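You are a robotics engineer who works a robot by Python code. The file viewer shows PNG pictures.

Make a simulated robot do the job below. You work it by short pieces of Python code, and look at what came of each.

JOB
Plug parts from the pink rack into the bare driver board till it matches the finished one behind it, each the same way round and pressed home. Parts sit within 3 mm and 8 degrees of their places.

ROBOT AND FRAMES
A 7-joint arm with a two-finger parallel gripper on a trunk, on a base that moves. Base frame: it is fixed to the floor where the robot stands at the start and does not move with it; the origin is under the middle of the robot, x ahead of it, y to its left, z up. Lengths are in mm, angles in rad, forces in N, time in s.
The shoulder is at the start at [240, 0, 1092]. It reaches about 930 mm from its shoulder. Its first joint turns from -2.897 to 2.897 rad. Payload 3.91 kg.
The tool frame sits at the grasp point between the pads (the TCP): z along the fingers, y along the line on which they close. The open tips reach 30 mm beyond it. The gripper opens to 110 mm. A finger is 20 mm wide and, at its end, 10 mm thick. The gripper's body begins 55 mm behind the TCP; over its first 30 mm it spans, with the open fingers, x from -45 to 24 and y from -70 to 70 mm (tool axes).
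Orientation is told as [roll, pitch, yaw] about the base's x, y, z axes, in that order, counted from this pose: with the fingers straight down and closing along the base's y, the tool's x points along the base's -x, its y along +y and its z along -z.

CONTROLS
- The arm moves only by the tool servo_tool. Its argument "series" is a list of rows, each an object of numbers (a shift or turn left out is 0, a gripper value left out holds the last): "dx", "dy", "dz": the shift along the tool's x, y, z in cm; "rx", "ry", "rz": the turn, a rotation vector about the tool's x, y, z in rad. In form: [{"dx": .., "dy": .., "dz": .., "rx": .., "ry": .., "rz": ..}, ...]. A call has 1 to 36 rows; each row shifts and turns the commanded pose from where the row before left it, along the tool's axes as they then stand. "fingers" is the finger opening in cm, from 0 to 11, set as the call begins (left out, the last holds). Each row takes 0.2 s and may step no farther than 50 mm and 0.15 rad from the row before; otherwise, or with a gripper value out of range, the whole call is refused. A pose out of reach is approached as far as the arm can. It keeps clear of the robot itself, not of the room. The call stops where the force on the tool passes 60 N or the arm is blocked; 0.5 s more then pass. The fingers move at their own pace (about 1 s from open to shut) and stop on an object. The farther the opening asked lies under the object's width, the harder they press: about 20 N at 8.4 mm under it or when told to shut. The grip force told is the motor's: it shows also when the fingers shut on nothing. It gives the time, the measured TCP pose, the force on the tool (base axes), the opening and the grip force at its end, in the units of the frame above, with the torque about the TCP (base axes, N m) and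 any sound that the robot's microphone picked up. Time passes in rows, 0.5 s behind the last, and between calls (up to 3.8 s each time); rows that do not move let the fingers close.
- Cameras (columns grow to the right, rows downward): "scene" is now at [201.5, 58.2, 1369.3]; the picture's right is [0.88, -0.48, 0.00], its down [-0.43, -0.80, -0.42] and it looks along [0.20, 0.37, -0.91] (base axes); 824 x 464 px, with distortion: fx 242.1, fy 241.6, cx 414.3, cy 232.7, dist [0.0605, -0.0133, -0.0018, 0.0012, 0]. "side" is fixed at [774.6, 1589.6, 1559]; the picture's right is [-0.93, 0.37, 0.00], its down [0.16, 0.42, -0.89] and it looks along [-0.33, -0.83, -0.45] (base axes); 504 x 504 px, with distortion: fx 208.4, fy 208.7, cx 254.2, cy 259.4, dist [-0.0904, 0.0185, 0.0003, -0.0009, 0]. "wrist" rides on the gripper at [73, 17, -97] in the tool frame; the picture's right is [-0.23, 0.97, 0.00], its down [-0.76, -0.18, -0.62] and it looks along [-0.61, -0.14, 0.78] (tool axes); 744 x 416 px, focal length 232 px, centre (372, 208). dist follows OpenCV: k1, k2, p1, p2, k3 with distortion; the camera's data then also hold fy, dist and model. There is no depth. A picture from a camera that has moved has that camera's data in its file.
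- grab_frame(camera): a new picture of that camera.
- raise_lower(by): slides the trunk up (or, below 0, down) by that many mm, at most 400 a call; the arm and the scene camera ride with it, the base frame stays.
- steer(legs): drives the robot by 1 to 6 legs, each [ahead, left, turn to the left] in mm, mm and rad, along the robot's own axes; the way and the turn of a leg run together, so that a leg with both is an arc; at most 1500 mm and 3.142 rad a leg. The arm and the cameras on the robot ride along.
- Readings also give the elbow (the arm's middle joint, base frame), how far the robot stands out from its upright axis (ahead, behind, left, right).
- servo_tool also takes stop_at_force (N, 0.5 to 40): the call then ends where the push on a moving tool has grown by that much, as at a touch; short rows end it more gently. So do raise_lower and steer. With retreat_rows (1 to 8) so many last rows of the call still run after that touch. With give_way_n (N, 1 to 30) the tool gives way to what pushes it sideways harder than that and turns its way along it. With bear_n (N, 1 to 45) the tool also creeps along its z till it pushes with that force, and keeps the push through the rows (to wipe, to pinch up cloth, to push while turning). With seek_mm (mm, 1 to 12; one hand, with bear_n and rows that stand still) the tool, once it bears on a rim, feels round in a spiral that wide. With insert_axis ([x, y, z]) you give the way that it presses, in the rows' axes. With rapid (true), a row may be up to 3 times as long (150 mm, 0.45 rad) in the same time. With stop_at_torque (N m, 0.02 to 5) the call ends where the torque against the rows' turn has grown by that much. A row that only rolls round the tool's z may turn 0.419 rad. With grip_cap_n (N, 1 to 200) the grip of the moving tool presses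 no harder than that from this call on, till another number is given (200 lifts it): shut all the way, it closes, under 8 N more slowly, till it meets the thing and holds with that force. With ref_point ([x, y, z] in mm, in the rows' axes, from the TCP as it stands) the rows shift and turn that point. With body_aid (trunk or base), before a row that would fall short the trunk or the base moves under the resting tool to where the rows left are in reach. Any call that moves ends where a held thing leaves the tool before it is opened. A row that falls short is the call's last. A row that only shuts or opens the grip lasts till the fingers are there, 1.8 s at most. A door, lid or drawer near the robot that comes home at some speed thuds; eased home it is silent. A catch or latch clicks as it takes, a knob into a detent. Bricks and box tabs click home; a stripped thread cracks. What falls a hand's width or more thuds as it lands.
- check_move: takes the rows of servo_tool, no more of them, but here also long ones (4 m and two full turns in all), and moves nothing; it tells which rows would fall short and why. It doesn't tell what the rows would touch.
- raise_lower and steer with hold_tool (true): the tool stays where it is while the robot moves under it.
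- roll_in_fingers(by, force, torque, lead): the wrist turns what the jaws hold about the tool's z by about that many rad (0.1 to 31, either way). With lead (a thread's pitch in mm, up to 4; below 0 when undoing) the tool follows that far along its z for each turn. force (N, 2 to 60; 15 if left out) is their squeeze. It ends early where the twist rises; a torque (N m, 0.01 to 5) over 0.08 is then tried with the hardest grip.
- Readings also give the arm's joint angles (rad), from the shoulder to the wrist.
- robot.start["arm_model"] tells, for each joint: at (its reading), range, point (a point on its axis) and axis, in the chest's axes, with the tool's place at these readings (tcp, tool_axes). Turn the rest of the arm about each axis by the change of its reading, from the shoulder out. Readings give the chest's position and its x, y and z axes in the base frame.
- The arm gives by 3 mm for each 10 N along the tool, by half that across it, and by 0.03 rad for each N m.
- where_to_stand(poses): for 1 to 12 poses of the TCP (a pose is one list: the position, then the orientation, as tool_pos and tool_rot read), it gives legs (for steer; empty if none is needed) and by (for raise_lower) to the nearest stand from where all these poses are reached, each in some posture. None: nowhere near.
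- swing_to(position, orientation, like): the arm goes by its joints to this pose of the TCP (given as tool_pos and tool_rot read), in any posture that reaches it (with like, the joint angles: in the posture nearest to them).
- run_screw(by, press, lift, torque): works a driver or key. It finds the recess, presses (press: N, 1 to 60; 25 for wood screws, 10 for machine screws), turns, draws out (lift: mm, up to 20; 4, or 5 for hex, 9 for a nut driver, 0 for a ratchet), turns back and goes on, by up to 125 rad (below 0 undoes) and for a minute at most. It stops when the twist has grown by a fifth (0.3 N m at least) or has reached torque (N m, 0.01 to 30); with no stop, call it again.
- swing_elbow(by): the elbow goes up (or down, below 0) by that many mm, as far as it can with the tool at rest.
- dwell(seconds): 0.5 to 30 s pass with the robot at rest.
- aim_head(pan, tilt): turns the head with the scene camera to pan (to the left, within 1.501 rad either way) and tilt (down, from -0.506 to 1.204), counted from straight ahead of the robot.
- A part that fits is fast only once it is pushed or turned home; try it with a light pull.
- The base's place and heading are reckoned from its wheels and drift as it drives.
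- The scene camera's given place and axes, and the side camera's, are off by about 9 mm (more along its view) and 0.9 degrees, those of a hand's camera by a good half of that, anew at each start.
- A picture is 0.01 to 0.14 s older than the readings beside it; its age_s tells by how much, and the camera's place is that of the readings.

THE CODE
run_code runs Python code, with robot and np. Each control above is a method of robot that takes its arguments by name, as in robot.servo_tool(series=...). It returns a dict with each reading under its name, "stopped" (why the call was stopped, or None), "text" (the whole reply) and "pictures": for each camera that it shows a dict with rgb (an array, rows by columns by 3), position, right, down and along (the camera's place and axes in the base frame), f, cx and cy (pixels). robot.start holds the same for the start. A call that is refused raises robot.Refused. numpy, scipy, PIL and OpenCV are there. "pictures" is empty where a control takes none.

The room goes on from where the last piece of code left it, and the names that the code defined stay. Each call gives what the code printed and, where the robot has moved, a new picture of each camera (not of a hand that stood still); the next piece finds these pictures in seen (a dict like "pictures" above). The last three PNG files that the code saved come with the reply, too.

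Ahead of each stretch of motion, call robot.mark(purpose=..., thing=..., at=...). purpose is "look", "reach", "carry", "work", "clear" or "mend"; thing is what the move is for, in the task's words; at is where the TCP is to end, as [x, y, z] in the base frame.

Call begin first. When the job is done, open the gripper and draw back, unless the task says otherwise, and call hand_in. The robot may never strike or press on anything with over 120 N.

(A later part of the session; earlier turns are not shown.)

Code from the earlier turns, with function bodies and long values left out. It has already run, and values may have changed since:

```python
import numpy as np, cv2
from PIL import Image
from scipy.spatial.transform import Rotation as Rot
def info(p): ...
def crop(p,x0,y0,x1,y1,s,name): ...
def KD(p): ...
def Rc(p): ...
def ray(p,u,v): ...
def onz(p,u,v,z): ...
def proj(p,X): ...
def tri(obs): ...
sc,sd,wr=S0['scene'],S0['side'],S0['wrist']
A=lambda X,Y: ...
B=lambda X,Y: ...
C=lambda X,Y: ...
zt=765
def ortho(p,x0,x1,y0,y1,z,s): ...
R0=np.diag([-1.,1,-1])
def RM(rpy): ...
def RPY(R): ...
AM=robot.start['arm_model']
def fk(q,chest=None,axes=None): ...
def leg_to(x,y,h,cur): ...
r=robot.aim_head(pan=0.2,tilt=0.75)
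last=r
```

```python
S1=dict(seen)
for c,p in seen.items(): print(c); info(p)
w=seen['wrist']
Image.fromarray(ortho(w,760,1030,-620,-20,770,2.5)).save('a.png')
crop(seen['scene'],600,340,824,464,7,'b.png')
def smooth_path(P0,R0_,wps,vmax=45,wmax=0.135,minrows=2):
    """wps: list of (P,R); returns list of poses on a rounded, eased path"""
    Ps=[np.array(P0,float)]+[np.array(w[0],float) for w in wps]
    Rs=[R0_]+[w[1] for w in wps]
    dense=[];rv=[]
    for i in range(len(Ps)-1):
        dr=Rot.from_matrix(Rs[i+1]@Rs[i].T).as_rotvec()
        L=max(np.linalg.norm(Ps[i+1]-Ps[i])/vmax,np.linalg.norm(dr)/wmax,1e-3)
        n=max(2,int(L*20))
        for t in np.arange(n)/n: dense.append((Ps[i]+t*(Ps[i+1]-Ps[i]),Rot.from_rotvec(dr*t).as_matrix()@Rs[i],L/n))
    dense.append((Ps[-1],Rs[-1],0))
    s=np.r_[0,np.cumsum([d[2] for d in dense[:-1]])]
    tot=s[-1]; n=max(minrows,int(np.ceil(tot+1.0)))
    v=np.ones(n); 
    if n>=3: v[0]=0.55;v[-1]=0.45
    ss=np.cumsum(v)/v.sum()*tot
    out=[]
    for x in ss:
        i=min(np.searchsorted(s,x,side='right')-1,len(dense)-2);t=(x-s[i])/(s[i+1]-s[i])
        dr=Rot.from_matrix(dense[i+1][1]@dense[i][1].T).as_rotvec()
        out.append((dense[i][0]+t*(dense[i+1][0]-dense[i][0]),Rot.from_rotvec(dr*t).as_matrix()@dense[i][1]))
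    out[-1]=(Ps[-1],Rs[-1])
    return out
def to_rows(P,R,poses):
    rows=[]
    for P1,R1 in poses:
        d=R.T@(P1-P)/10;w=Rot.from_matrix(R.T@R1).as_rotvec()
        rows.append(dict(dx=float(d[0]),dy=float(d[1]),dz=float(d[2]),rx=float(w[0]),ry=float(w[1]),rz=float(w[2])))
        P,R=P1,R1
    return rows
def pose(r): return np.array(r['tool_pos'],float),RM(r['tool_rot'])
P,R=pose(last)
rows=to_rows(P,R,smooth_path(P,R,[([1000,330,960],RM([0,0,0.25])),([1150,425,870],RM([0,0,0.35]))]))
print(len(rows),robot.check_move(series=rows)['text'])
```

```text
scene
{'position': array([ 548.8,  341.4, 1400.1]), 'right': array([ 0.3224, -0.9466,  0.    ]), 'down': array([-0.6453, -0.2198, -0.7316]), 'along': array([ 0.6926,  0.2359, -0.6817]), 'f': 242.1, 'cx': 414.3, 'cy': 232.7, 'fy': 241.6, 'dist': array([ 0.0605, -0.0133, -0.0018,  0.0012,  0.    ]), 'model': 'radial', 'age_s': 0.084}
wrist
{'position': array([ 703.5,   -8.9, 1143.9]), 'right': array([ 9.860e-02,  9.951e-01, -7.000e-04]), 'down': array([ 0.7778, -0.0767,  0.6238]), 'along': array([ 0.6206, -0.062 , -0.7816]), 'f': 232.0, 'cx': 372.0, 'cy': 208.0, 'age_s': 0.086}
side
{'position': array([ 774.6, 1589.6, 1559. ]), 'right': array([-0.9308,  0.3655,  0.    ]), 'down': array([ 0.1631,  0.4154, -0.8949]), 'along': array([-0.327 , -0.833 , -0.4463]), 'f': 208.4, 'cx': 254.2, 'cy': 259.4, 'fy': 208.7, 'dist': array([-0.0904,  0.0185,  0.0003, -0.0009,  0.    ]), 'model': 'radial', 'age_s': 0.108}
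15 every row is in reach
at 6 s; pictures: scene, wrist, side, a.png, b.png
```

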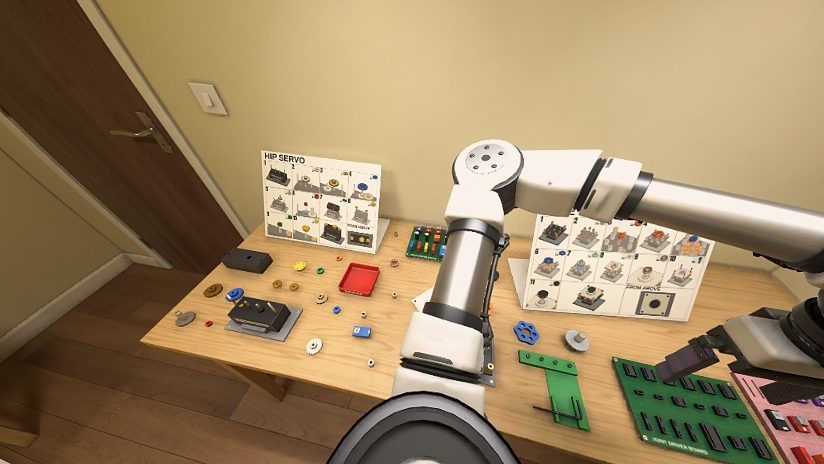

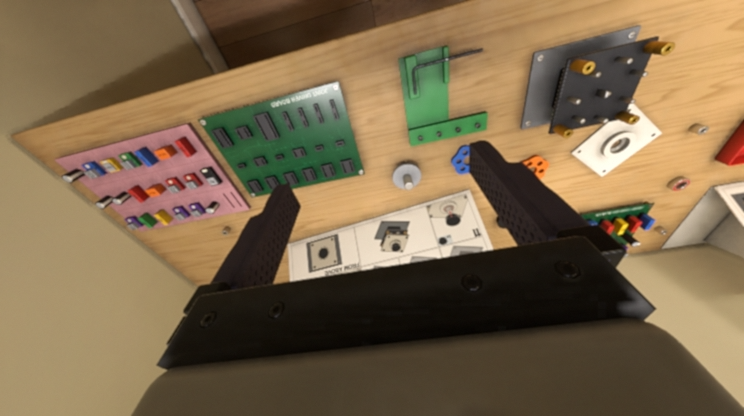

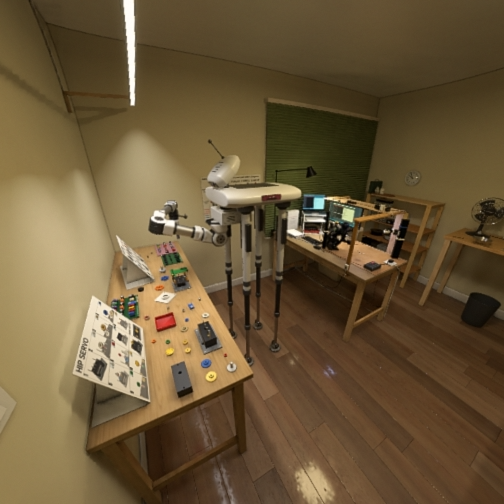

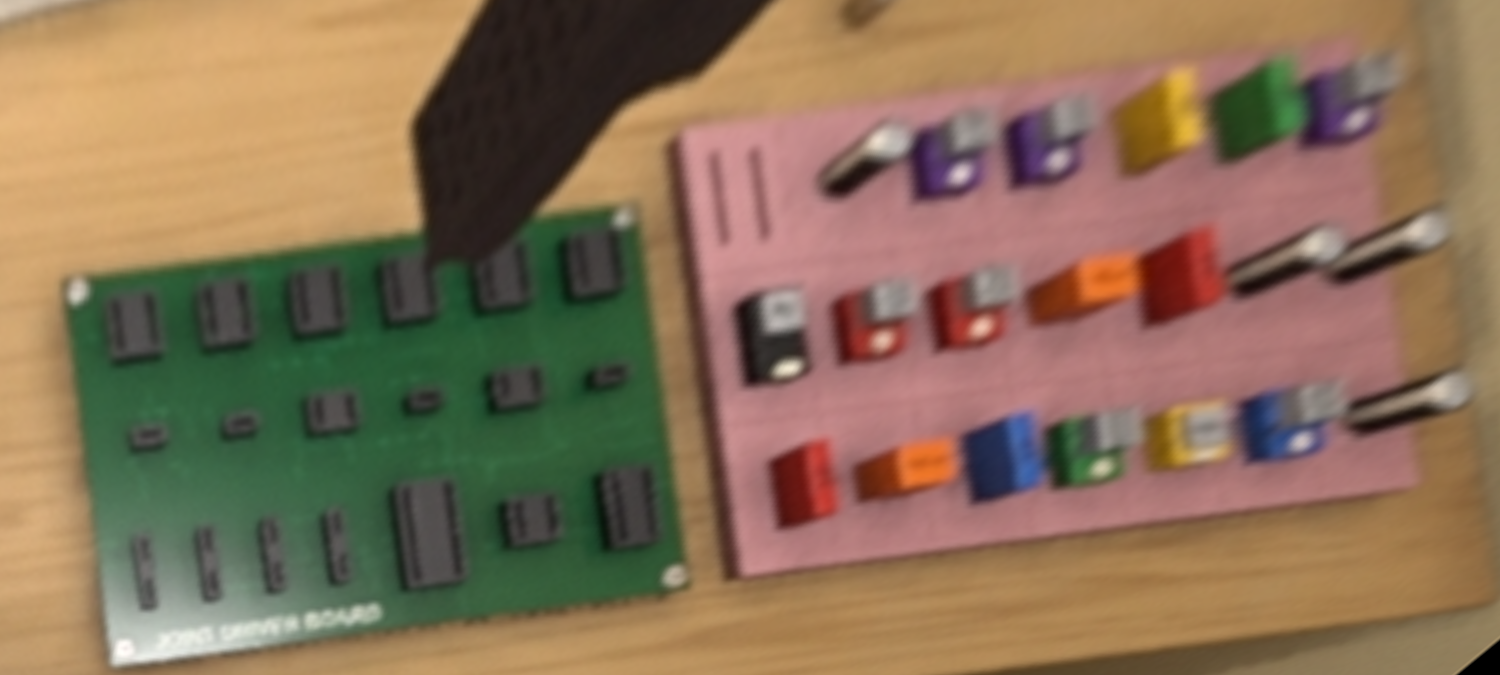

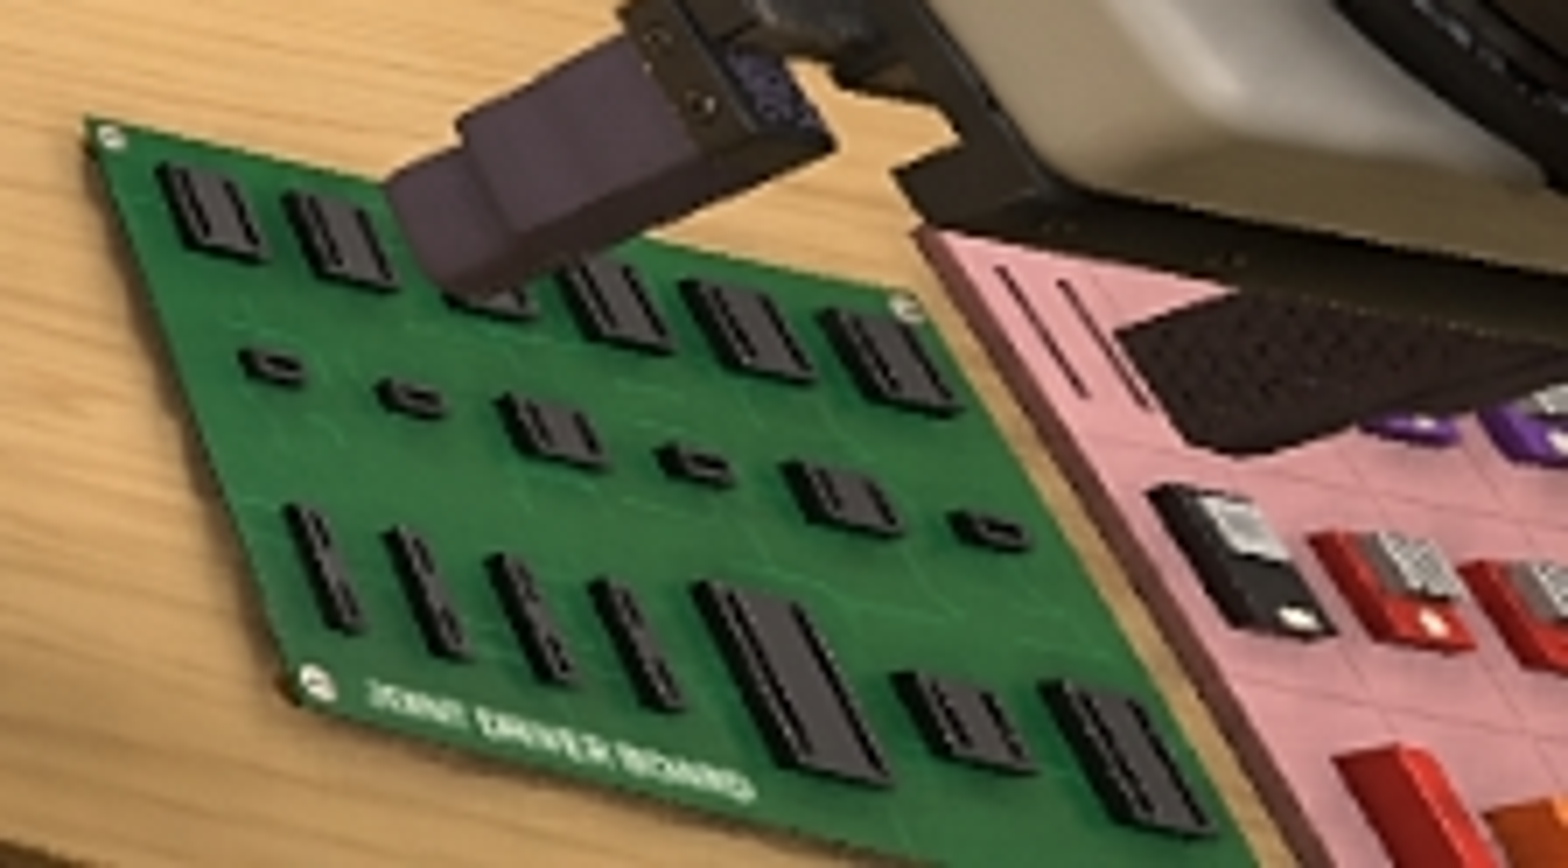

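```python
LOG=[]
cmd=pose(last)
def go(wps,vmax=45,wmax=0.135,minrows=2,quiet=False,**kw):
    global last,cmd
    P,R=cmd
    poses=smooth_path(P,R,wps,vmax,wmax,minrows)
    return run(poses,quiet,**kw)
def run(poses,quiet=False,**kw):
    global last,cmd
    P,R=cmd
    rows=to_rows(P,R,poses)
    r=robot.servo_tool(series=rows,**kw)
    last=r;LOG.append(r)
    Pm,Rm=pose(r)
    cmd=poses[-1] if not r['stopped'] else (Pm,Rm)
    e=Pm-poses[-1][0];er=Rot.from_matrix(Rm@poses[-1][1].T).as_rotvec()
    print('rows',len(rows),'pos',r['tool_pos'],'rot',r['tool_rot'],'err',e.round(1),er.round(4),'F',r['wrist_force'],'T',r['ft_torque'],'open',r['opening'],r['grip_force'],'stop',r['stopped'])
    if not quiet: print(r['text'])
    return r
robot.mark(purpose="look", thing="finished driver board", at=[1150,425,870])
r=go([([1000,330,960],RM([0,0,0.25])),([1150,425,870],RM([0,0,0.35]))])
print(r['pictures'].keys())
```

```text
rows 15 pos [1150.1, 426.1, 869.7] rot [0.001, 0.005, 0.35] err [ 0.1  1.1 -0.3] [-0.0008  0.005  -0.    ] F [-0.1, 0.8, 0.4] T [0.01, 0.03, 0.01] open 110.0 0.1 stop None
clock: 9.3
tool_pos: [1150.1, 426.1, 869.7]
tool_rot: [0.001, 0.005, 0.35]
wrist_force: [-0.1, 0.8, 0.4]
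ft_torque: [0.01, 0.03, 0.01]
opening: 110.0
grip_force: 0.1
joint angles: [-0.654, 1.532, 1.566, 1.23, 1.604, 1.566, 2.346]
elbow: [808.7, 548.3, 1079.2]
joints allow a turn about the tool's z of: [0.524, -5.411]
trunk travel left (down, up): [-607.0, 76.0]
robot x, y, heading: [294.5, 291.0, 0.136]
stands out: [918.0, 340.0, 340.0, 340.0]
chest position: [432.4, 308.1, 1091.2]
chest axes: [[0.9916, 0.1291, 0.0001], [-0.1291, 0.9916, 0.0], [-0.0001, 0.0, 1.0]]
head pan, tilt: [0.199, 0.75]
dict_keys([])
at 9 s; pictures: scene, wrist, side
```

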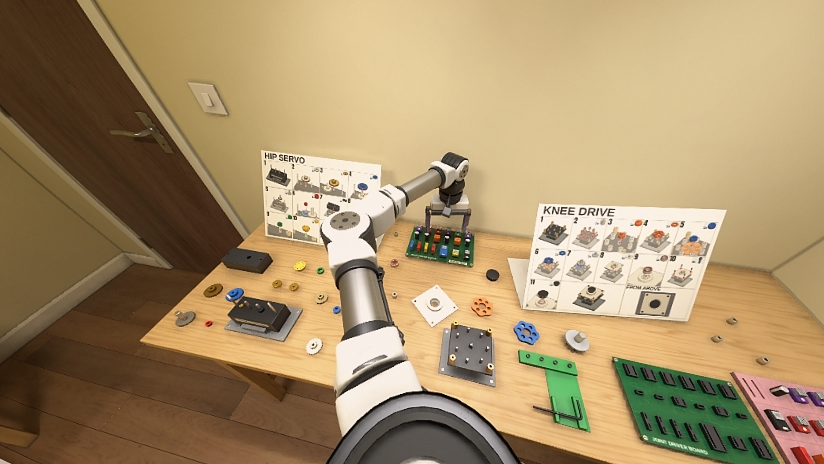

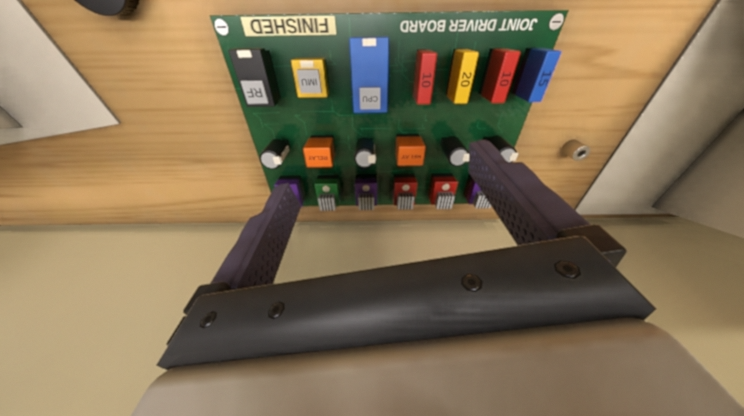

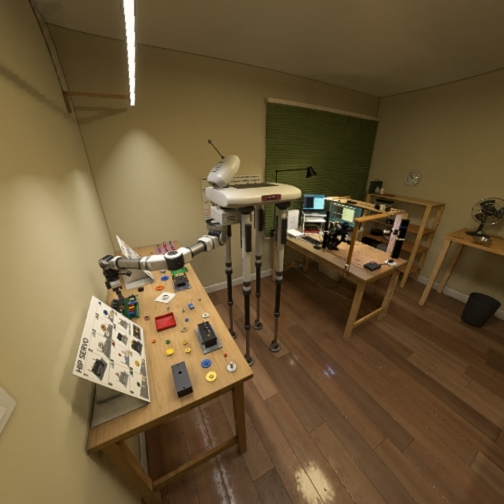

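```python
S2=dict(seen);S2r=last
def multi(cam,n=6):
    ps=[robot.grab_frame(camera=cam)['pictures'][cam] for i in range(n)]
    p=dict(ps[-1]);p['rgb']=np.clip(np.mean([q['rgb'].astype(float) for q in ps],0)+.5,0,255).astype(np.uint8);return p
w=multi('wrist');S2['wrist']=w
def sharp(im,s=1.0,a=1.0):
    f=im.astype(float);return np.clip(f+a*(f-cv2.GaussianBlur(f,(0,0),s)),0,255).astype(np.uint8)
im=sharp(w['rgb'])[::-1,::-1]
crop(im,744-580,416-225,744-200,416,4.2,'a.png')
crop(im,744-540,416-220,744-250,416-125,6,'b.png')
s=multi('scene');S2['scene']=s
crop(s,400,215,485,275,16,'c.png')
```

```text
at 9 s; pictures: a.png, b.png, c.png
```

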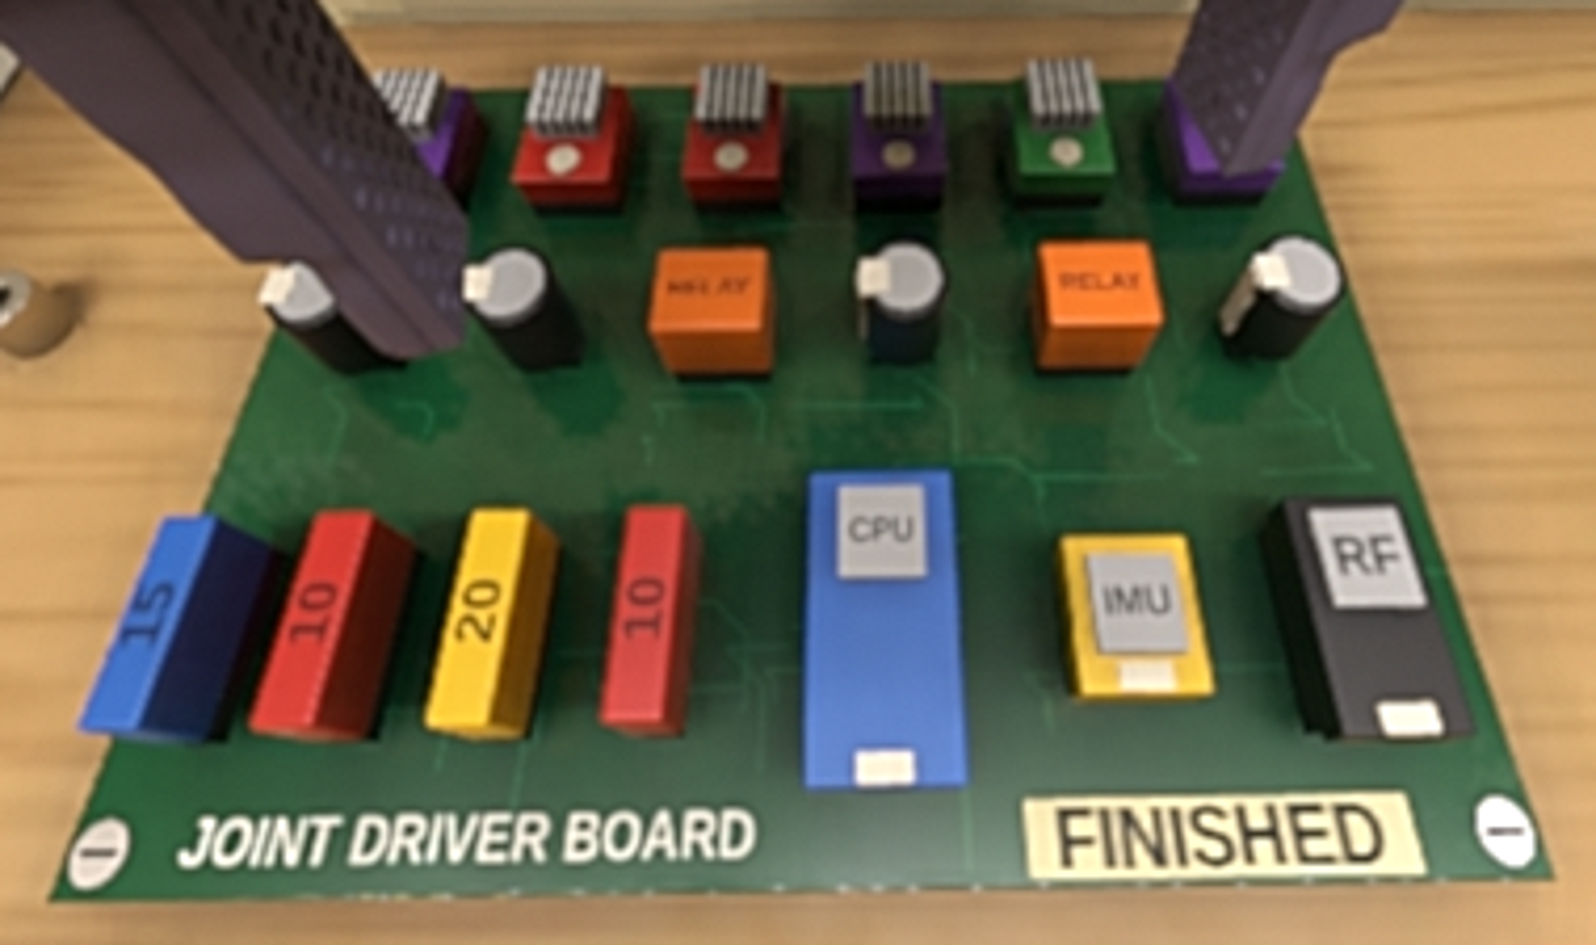

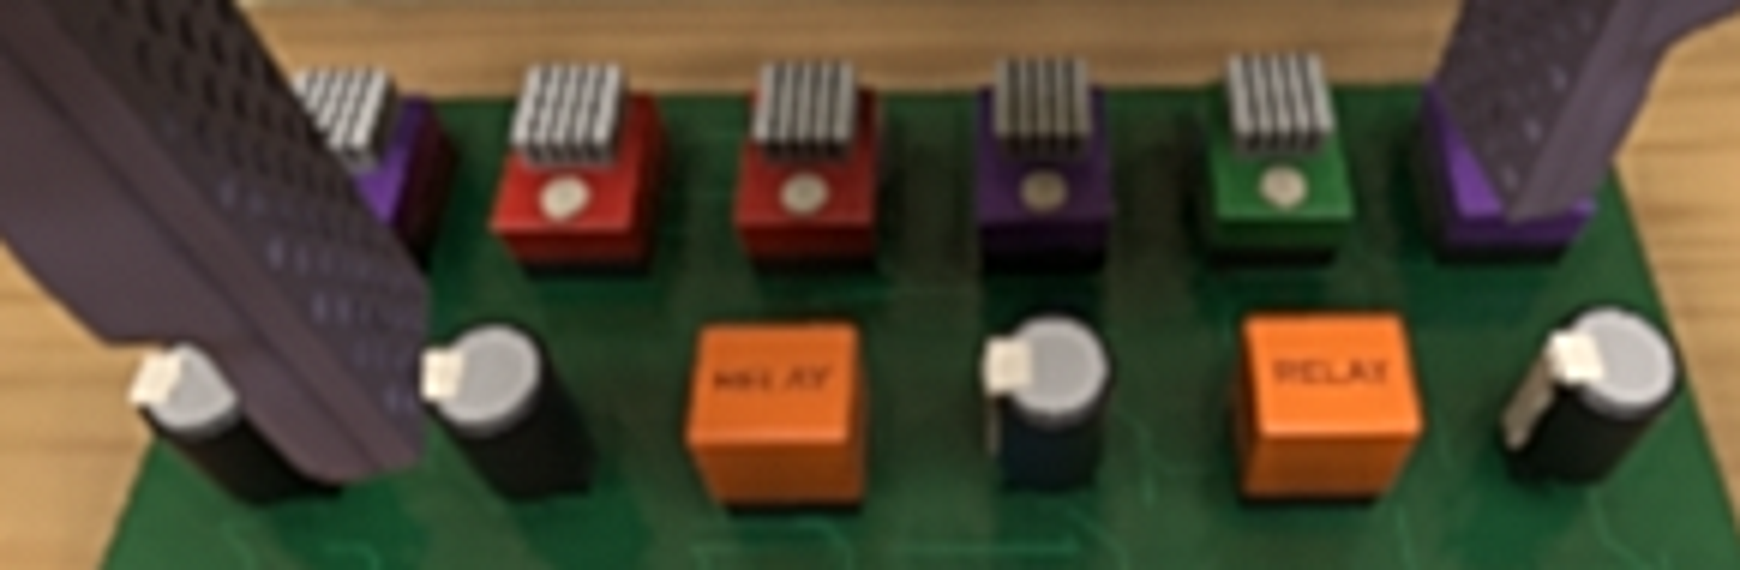

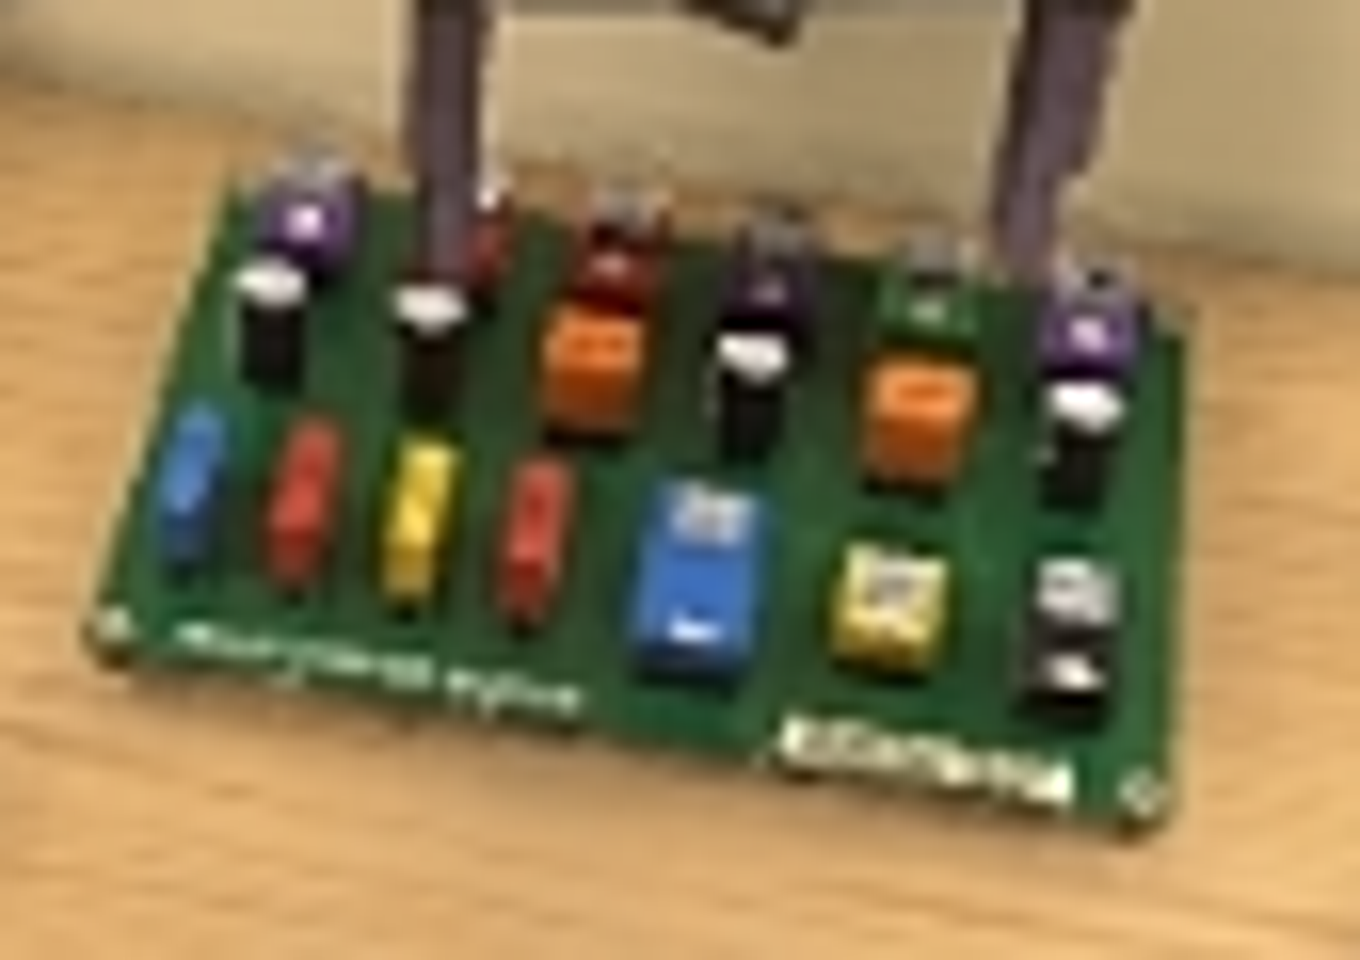

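```python
g=robot.grab_frame(camera='wrist');print(g.keys());print(g['text'])
def mount(p,r):
    P,R=pose(r);return (R.T@(p['position']-P)).round(2),(Rc(p)@R).round(4)
print(mount(S2['wrist'],S2r));print(mount(robot.start['pictures']['wrist'],robot.start))
s=S2['scene'];w=S2['wrist']
crop(s,330,300,400,370,16,'a.png')
W=lambda X,Y:(w,743-(164+(X+.5)/4.2-.5),415-(191+(Y+.5)/4.2-.5))
Cc=lambda X,Y:(s,400+(X+.5)/16-.5,215+(Y+.5)/16-.5)
print('screwL',tri([W(98,852),Cc(112,625)]))
print('screwR',tri([W(1505,831),Cc(1143,793)]))
print('cpu tab',tri([W(885,767),Cc(692,628)]))
print('cap6',tri([W(1297,275),Cc(1087,403)]))
print('cpu loose',tri([(s,362,331),(sc,111,365)]))
Image.fromarray(ortho(s,700,900,450,680,785,5)).save('b.png')
```

```text
dict_keys(['stopped', 'text', 'taken', 'pictures'])
taken
(array([ 74.09,  16.64, -98.91]), array([[-0.2275,  0.9737,  0.0027],
       [-0.7617, -0.1763, -0.6235],
       [-0.6067, -0.1439,  0.7818]]))
(array([ 74.1 ,  16.  , -98.46]), array([[-0.2274,  0.9738, -0.0018],
       [-0.7617, -0.1789, -0.6228],
       [-0.6068, -0.1402,  0.7825]]))
screwL (array([1061.66632649,  538.05989199,  783.94786096]), [array([11.8,  5.6]), array([1.7, 1.7])])
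screwR (array([1085.62006823,  329.17483919,  793.44249327]), [array([ 4. , -2.1]), array([ 0.8, -0.3])])
cpu tab (array([1081.9600994 ,  419.90238452,  811.63562555]), [array([ 9. , -0.6]), array([1.5, 0.2])])
cap6 (array([1150.28922087,  359.46301117,  832.33472404]), [array([ 0.2, -0.2]), array([ 0., -0.])])
cpu loose (array([786.28905022, 559.35163891, 778.51420641]), [array([ 2.8, -1.7]), array([-4.1,  3.3])])
at 9 s; pictures: a.png, b.png
```

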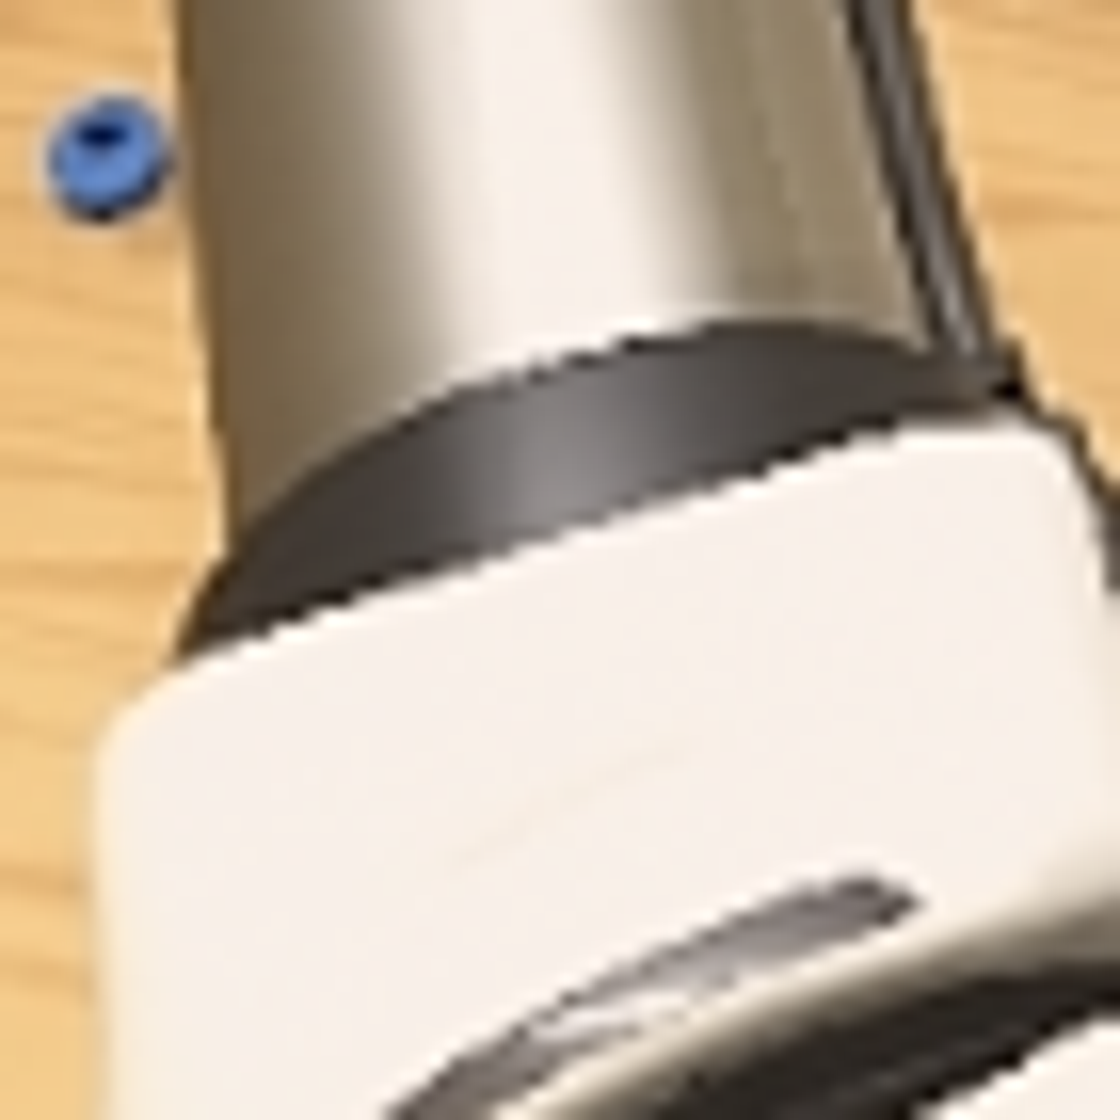

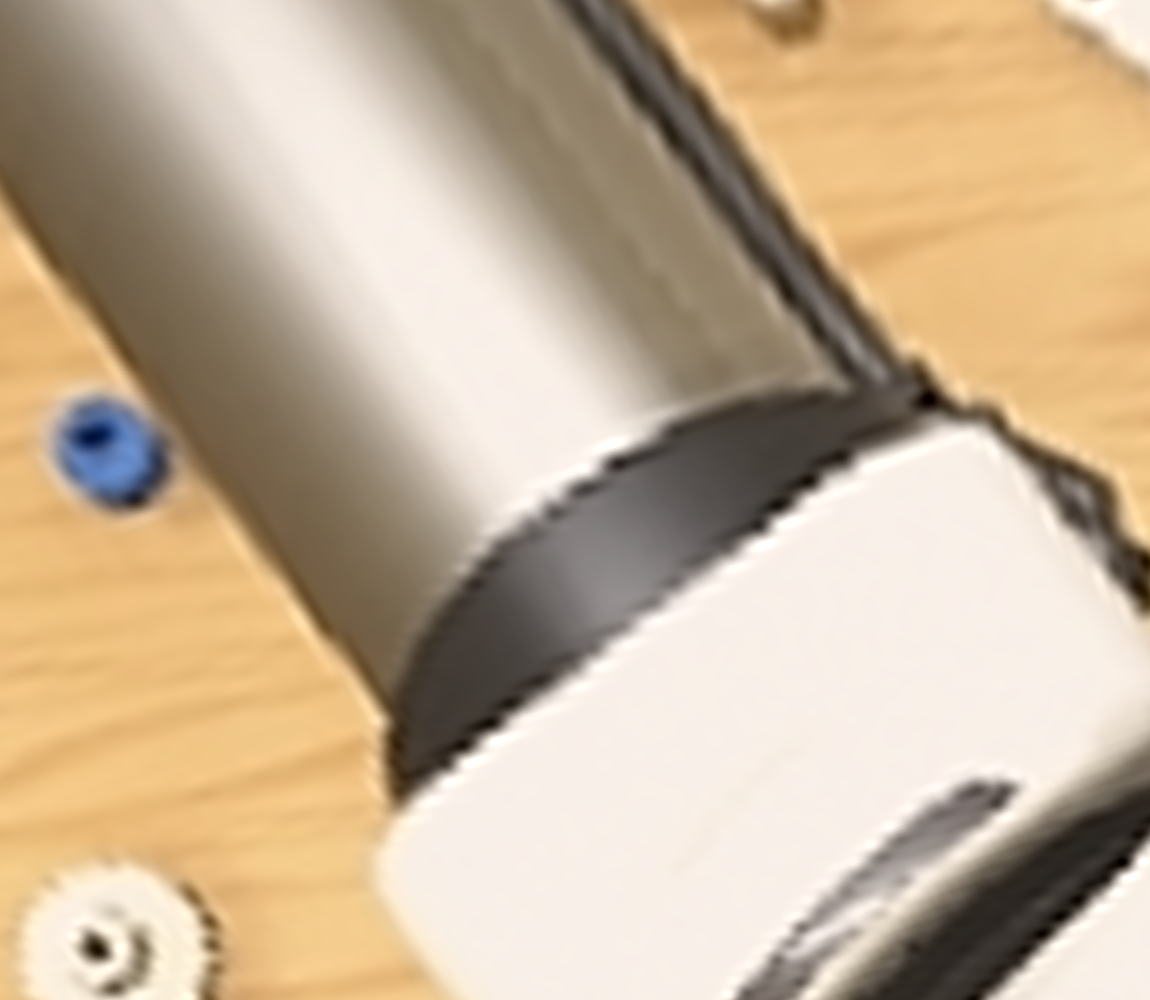

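```python
s1=S1['scene']
crop(s1,335,305,395,375,16,'a.png')
Image.fromarray(ortho(s1,700,900,450,680,785,5)).save('b.png')
info(S2['wrist'])
```

```text
{'position': array([1075.3,  416.4,  969. ]), 'right': array([-0.1202,  0.9927, -0.0029]), 'down': array([0.7791, 0.0961, 0.6195]), 'along': array([ 0.6153,  0.0722, -0.785 ]), 'f': 232.0, 'cx': 372.0, 'cy': 208.0, 'age_s': 0.104}
at 9 s; pictures: a.png, b.png
```

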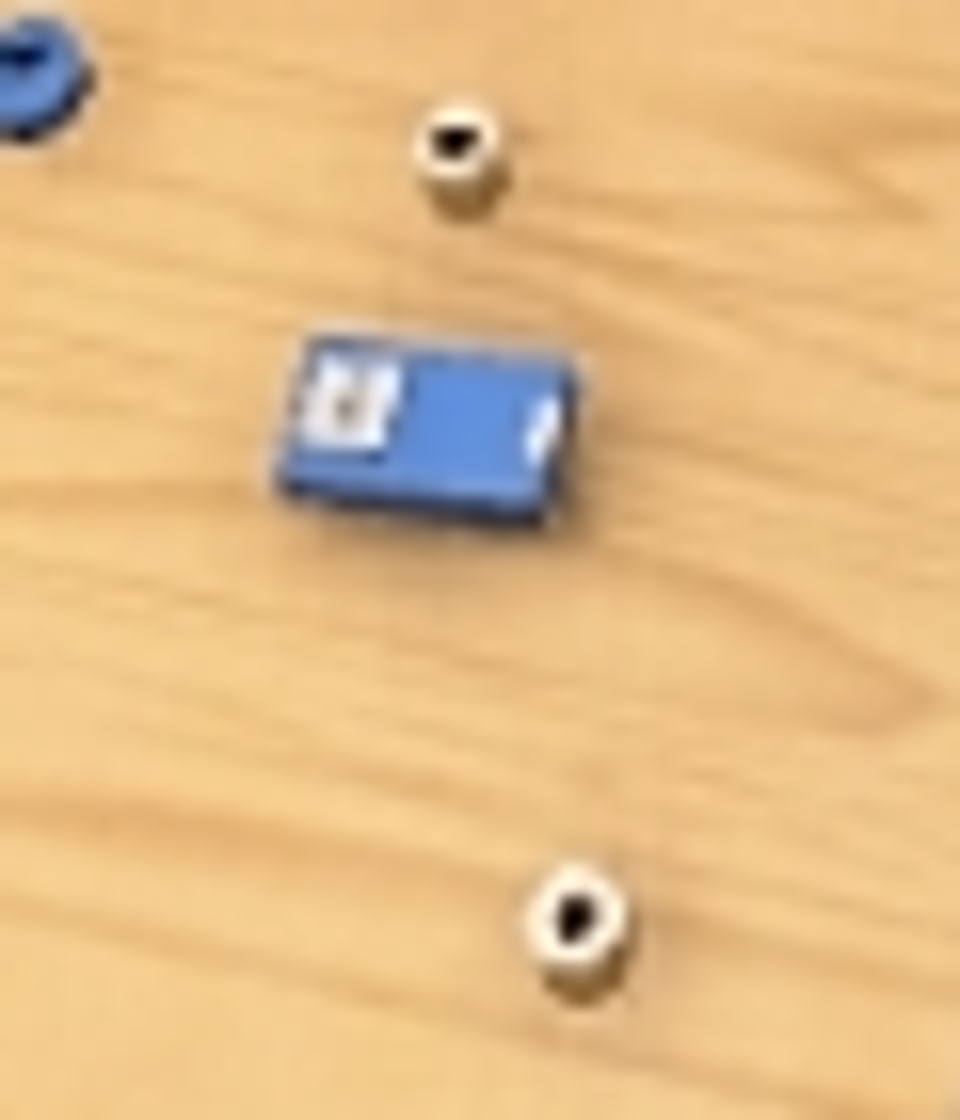

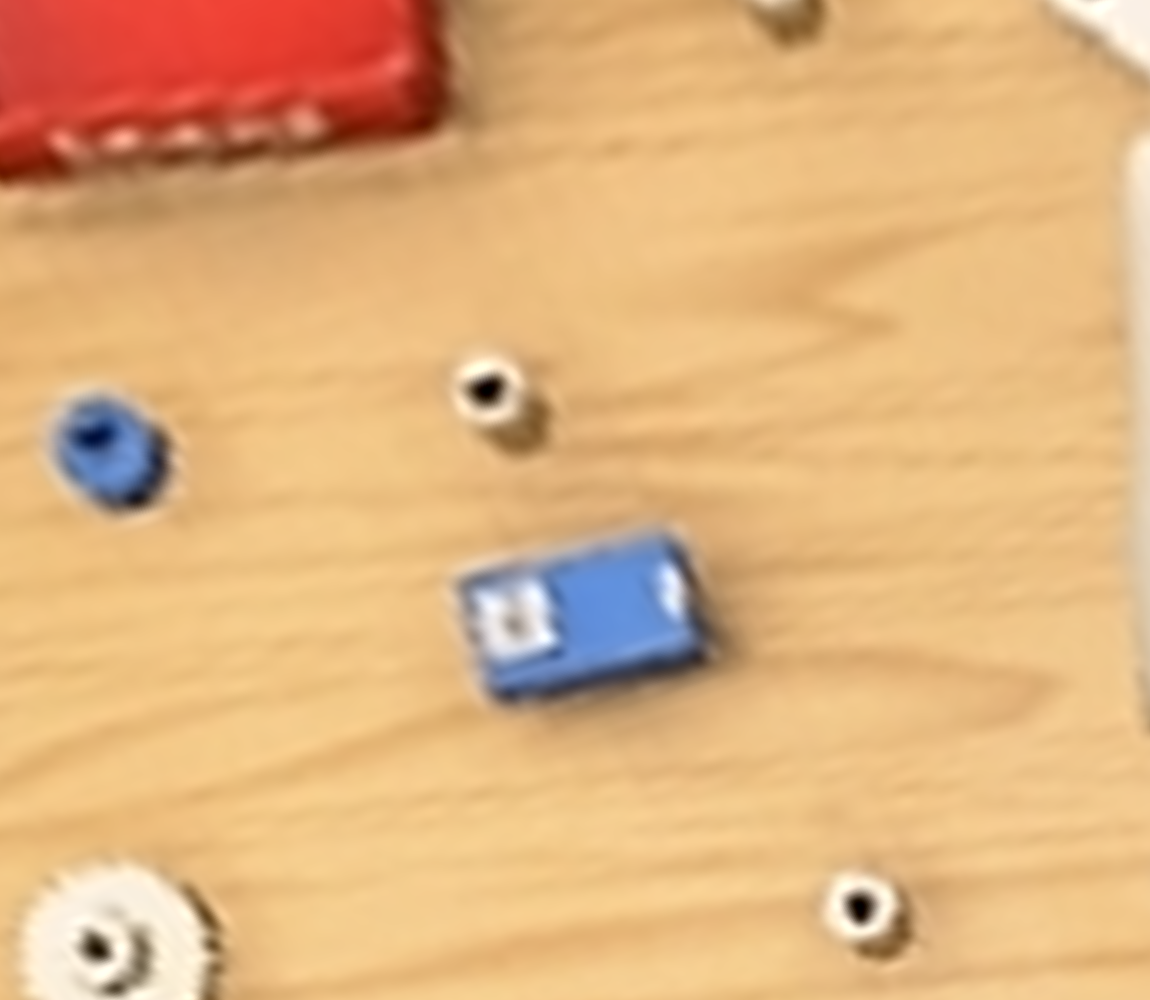

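```python
wps=[([1050,470,900],RM([0,0,0.72])),([860,545,900],RM([0,0,1.5])),([783,560,885],RM([0,0,1.77]))]
rows=to_rows(*cmd,smooth_path(*cmd,wps));c=robot.check_move(series=rows)['text'];print(c)
VIEWS=[]
def view(tag,n=5):
    w=multi('wrist',n);w['tag']=tag;w['r']=last;VIEWS.append(w);return w
S2['wrist']['r']=S2r;S2['wrist']['tag']='ref';VIEWS.append(S2['wrist'])
if c.startswith('every'):
    robot.mark(purpose="reach", thing="loose blue CPU module", at=[783,560,885])
    r=go(wps,fingers=4.2)
    w=view('cpu_hover');crop(sharp(w['rgb']),220,40,520,260,5,'a.png')
```

```text
every row is in reach
rows 12 pos [783.3, 559.7, 885.8] rot [0.001, 0.002, 1.773] err [ 0.3 -0.3  0.8] [-0.0022  0.0006  0.003 ] F [0.7, -0.1, 0.2] T [0.02, -0.01, 0.02] open 41.6 0.1 stop None
clock: 12.8
tool_pos: [783.3, 559.7, 885.8]
tool_rot: [0.001, 0.002, 1.773]
wrist_force: [0.7, -0.1, 0.2]
ft_torque: [0.02, -0.01, 0.02]
opening: 41.6
grip_force: 0.1
joint angles: [-1.791, 1.548, 1.517, 2.33, 1.548, 1.627, 0.958]
elbow: [441.6, 670.6, 1068.3]
joints allow a turn about the tool's z of: [1.92, -4.014]
trunk travel left (down, up): [-607.0, 76.0]
robot x, y, heading: [294.5, 291.0, 0.136]
stands out: [580.0, 340.0, 424.0, 340.0]
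chest position: [432.1, 308.5, 1077.0]
chest axes: [[0.9916, 0.1291, 0.0], [-0.1291, 0.9916, 0.0], [0.0, 0.0, 1.0]]
head pan, tilt: [0.199, 0.75]
at 13 s; pictures: scene, wrist, side, a.png
```

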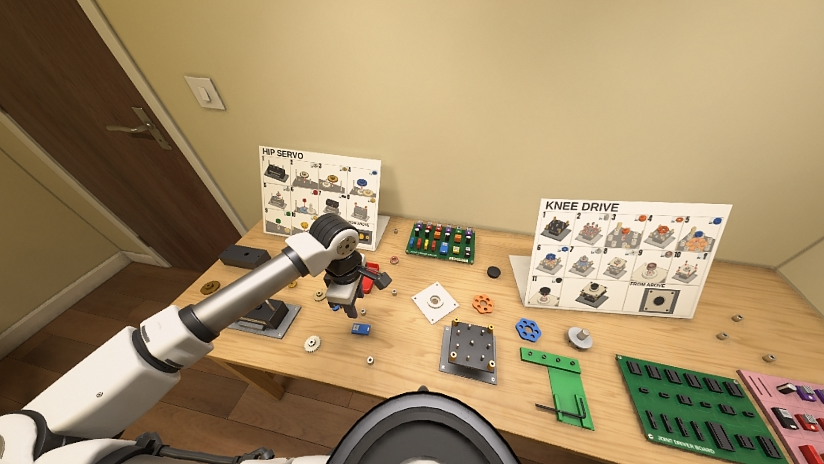

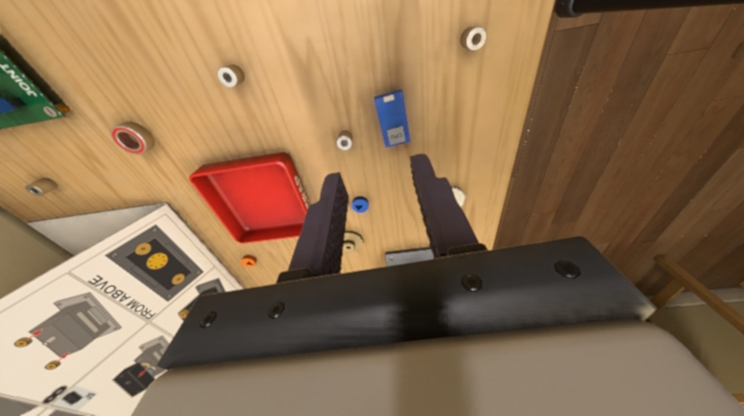

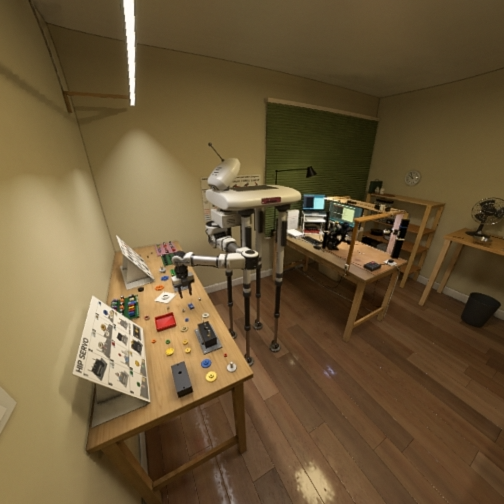

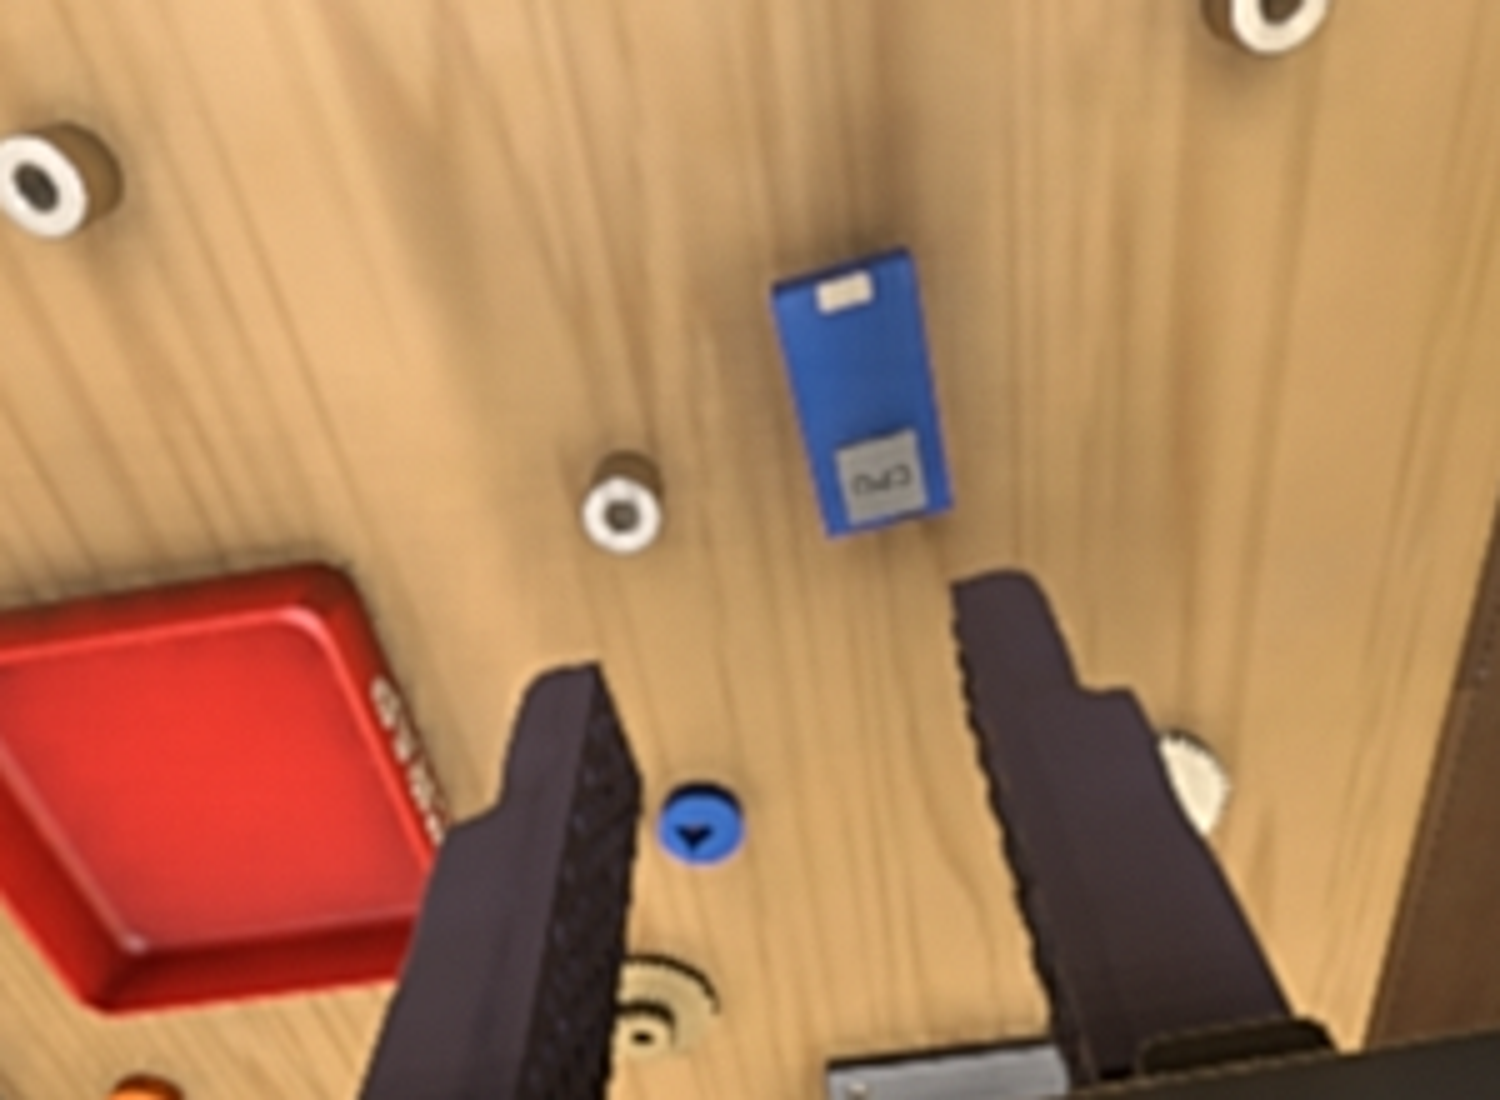

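```python
for v in VIEWS: print(mount(v,v['r']))
Mp=np.array([74.,16.5,-98.5]);MR=Rot.from_matrix(np.mean([mount(v,v['r'])[1] for v in VIEWS]+[mount(robot.start['pictures']['wrist'],robot.start)[1]],0)).as_matrix()
def toolcam(rgb,Mp,MR): return dict(rgb=rgb,position=Mp,right=MR[0],down=MR[1],along=MR[2],f=232.,cx=372.,cy=208.)
def show(p,box,s,name,pts=[],segs=[],sh=True,gamma=1.0):
    x0,y0,x1,y1=box;im=sharp(p['rgb']) if sh else p['rgb']
    if gamma!=1: im=(255*(im/255.)**gamma).astype(np.uint8)
    im=np.array(Image.fromarray(im[y0:y1,x0:x1]).resize((int((x1-x0)*s),int((y1-y0)*s)),Image.BICUBIC))
    f=lambda uv:(int(round(((uv[0]-x0+.5)*s-.5)*16)),int(round(((uv[1]-y0+.5)*s-.5)*16)))
    for X in pts: cv2.circle(im,f(proj(p,X)[0]),40,(0,255,255),-1,cv2.LINE_AA,4)
    for sg in segs: cv2.line(im,f(proj(p,sg[0])[0]),f(proj(p,sg[1])[0]),sg[2] if len(sg)>2 else (0,255,255),1,cv2.LINE_AA,4)
    if name: Image.fromarray(im).save(name)
    return im
def fsegs(op):
    S=[]
    for s in(-1,1):
        y=s*op/2
        S+=[([10,y,30],[-10,y,30]),([10,y,30],[10,y,-30]),([-10,y,30],[-10,y,-30]),([10,y,30],[10,y+s*10,30])]
    return S
show(toolcam(VIEWS[1]['rgb'],Mp,MR),(280,140,490,290),7,'a.png',segs=fsegs(41.6),gamma=0.6)
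show(toolcam(S1['wrist']['rgb'],Mp,MR),(200,125,620,295),4,'b.png',segs=fsegs(110),gamma=0.6)
```

```text
(array([ 74.09,  16.64, -98.91]), array([[-0.2275,  0.9737,  0.0027],
       [-0.7617, -0.1763, -0.6235],
       [-0.6067, -0.1439,  0.7818]]))
(array([ 72.86,  16.12, -97.84]), array([[-0.2282,  0.9736, -0.0014],
       [-0.7613, -0.1792, -0.6231],
       [-0.6069, -0.1411,  0.7821]]))
at 13 s; pictures: a.png, b.png
```

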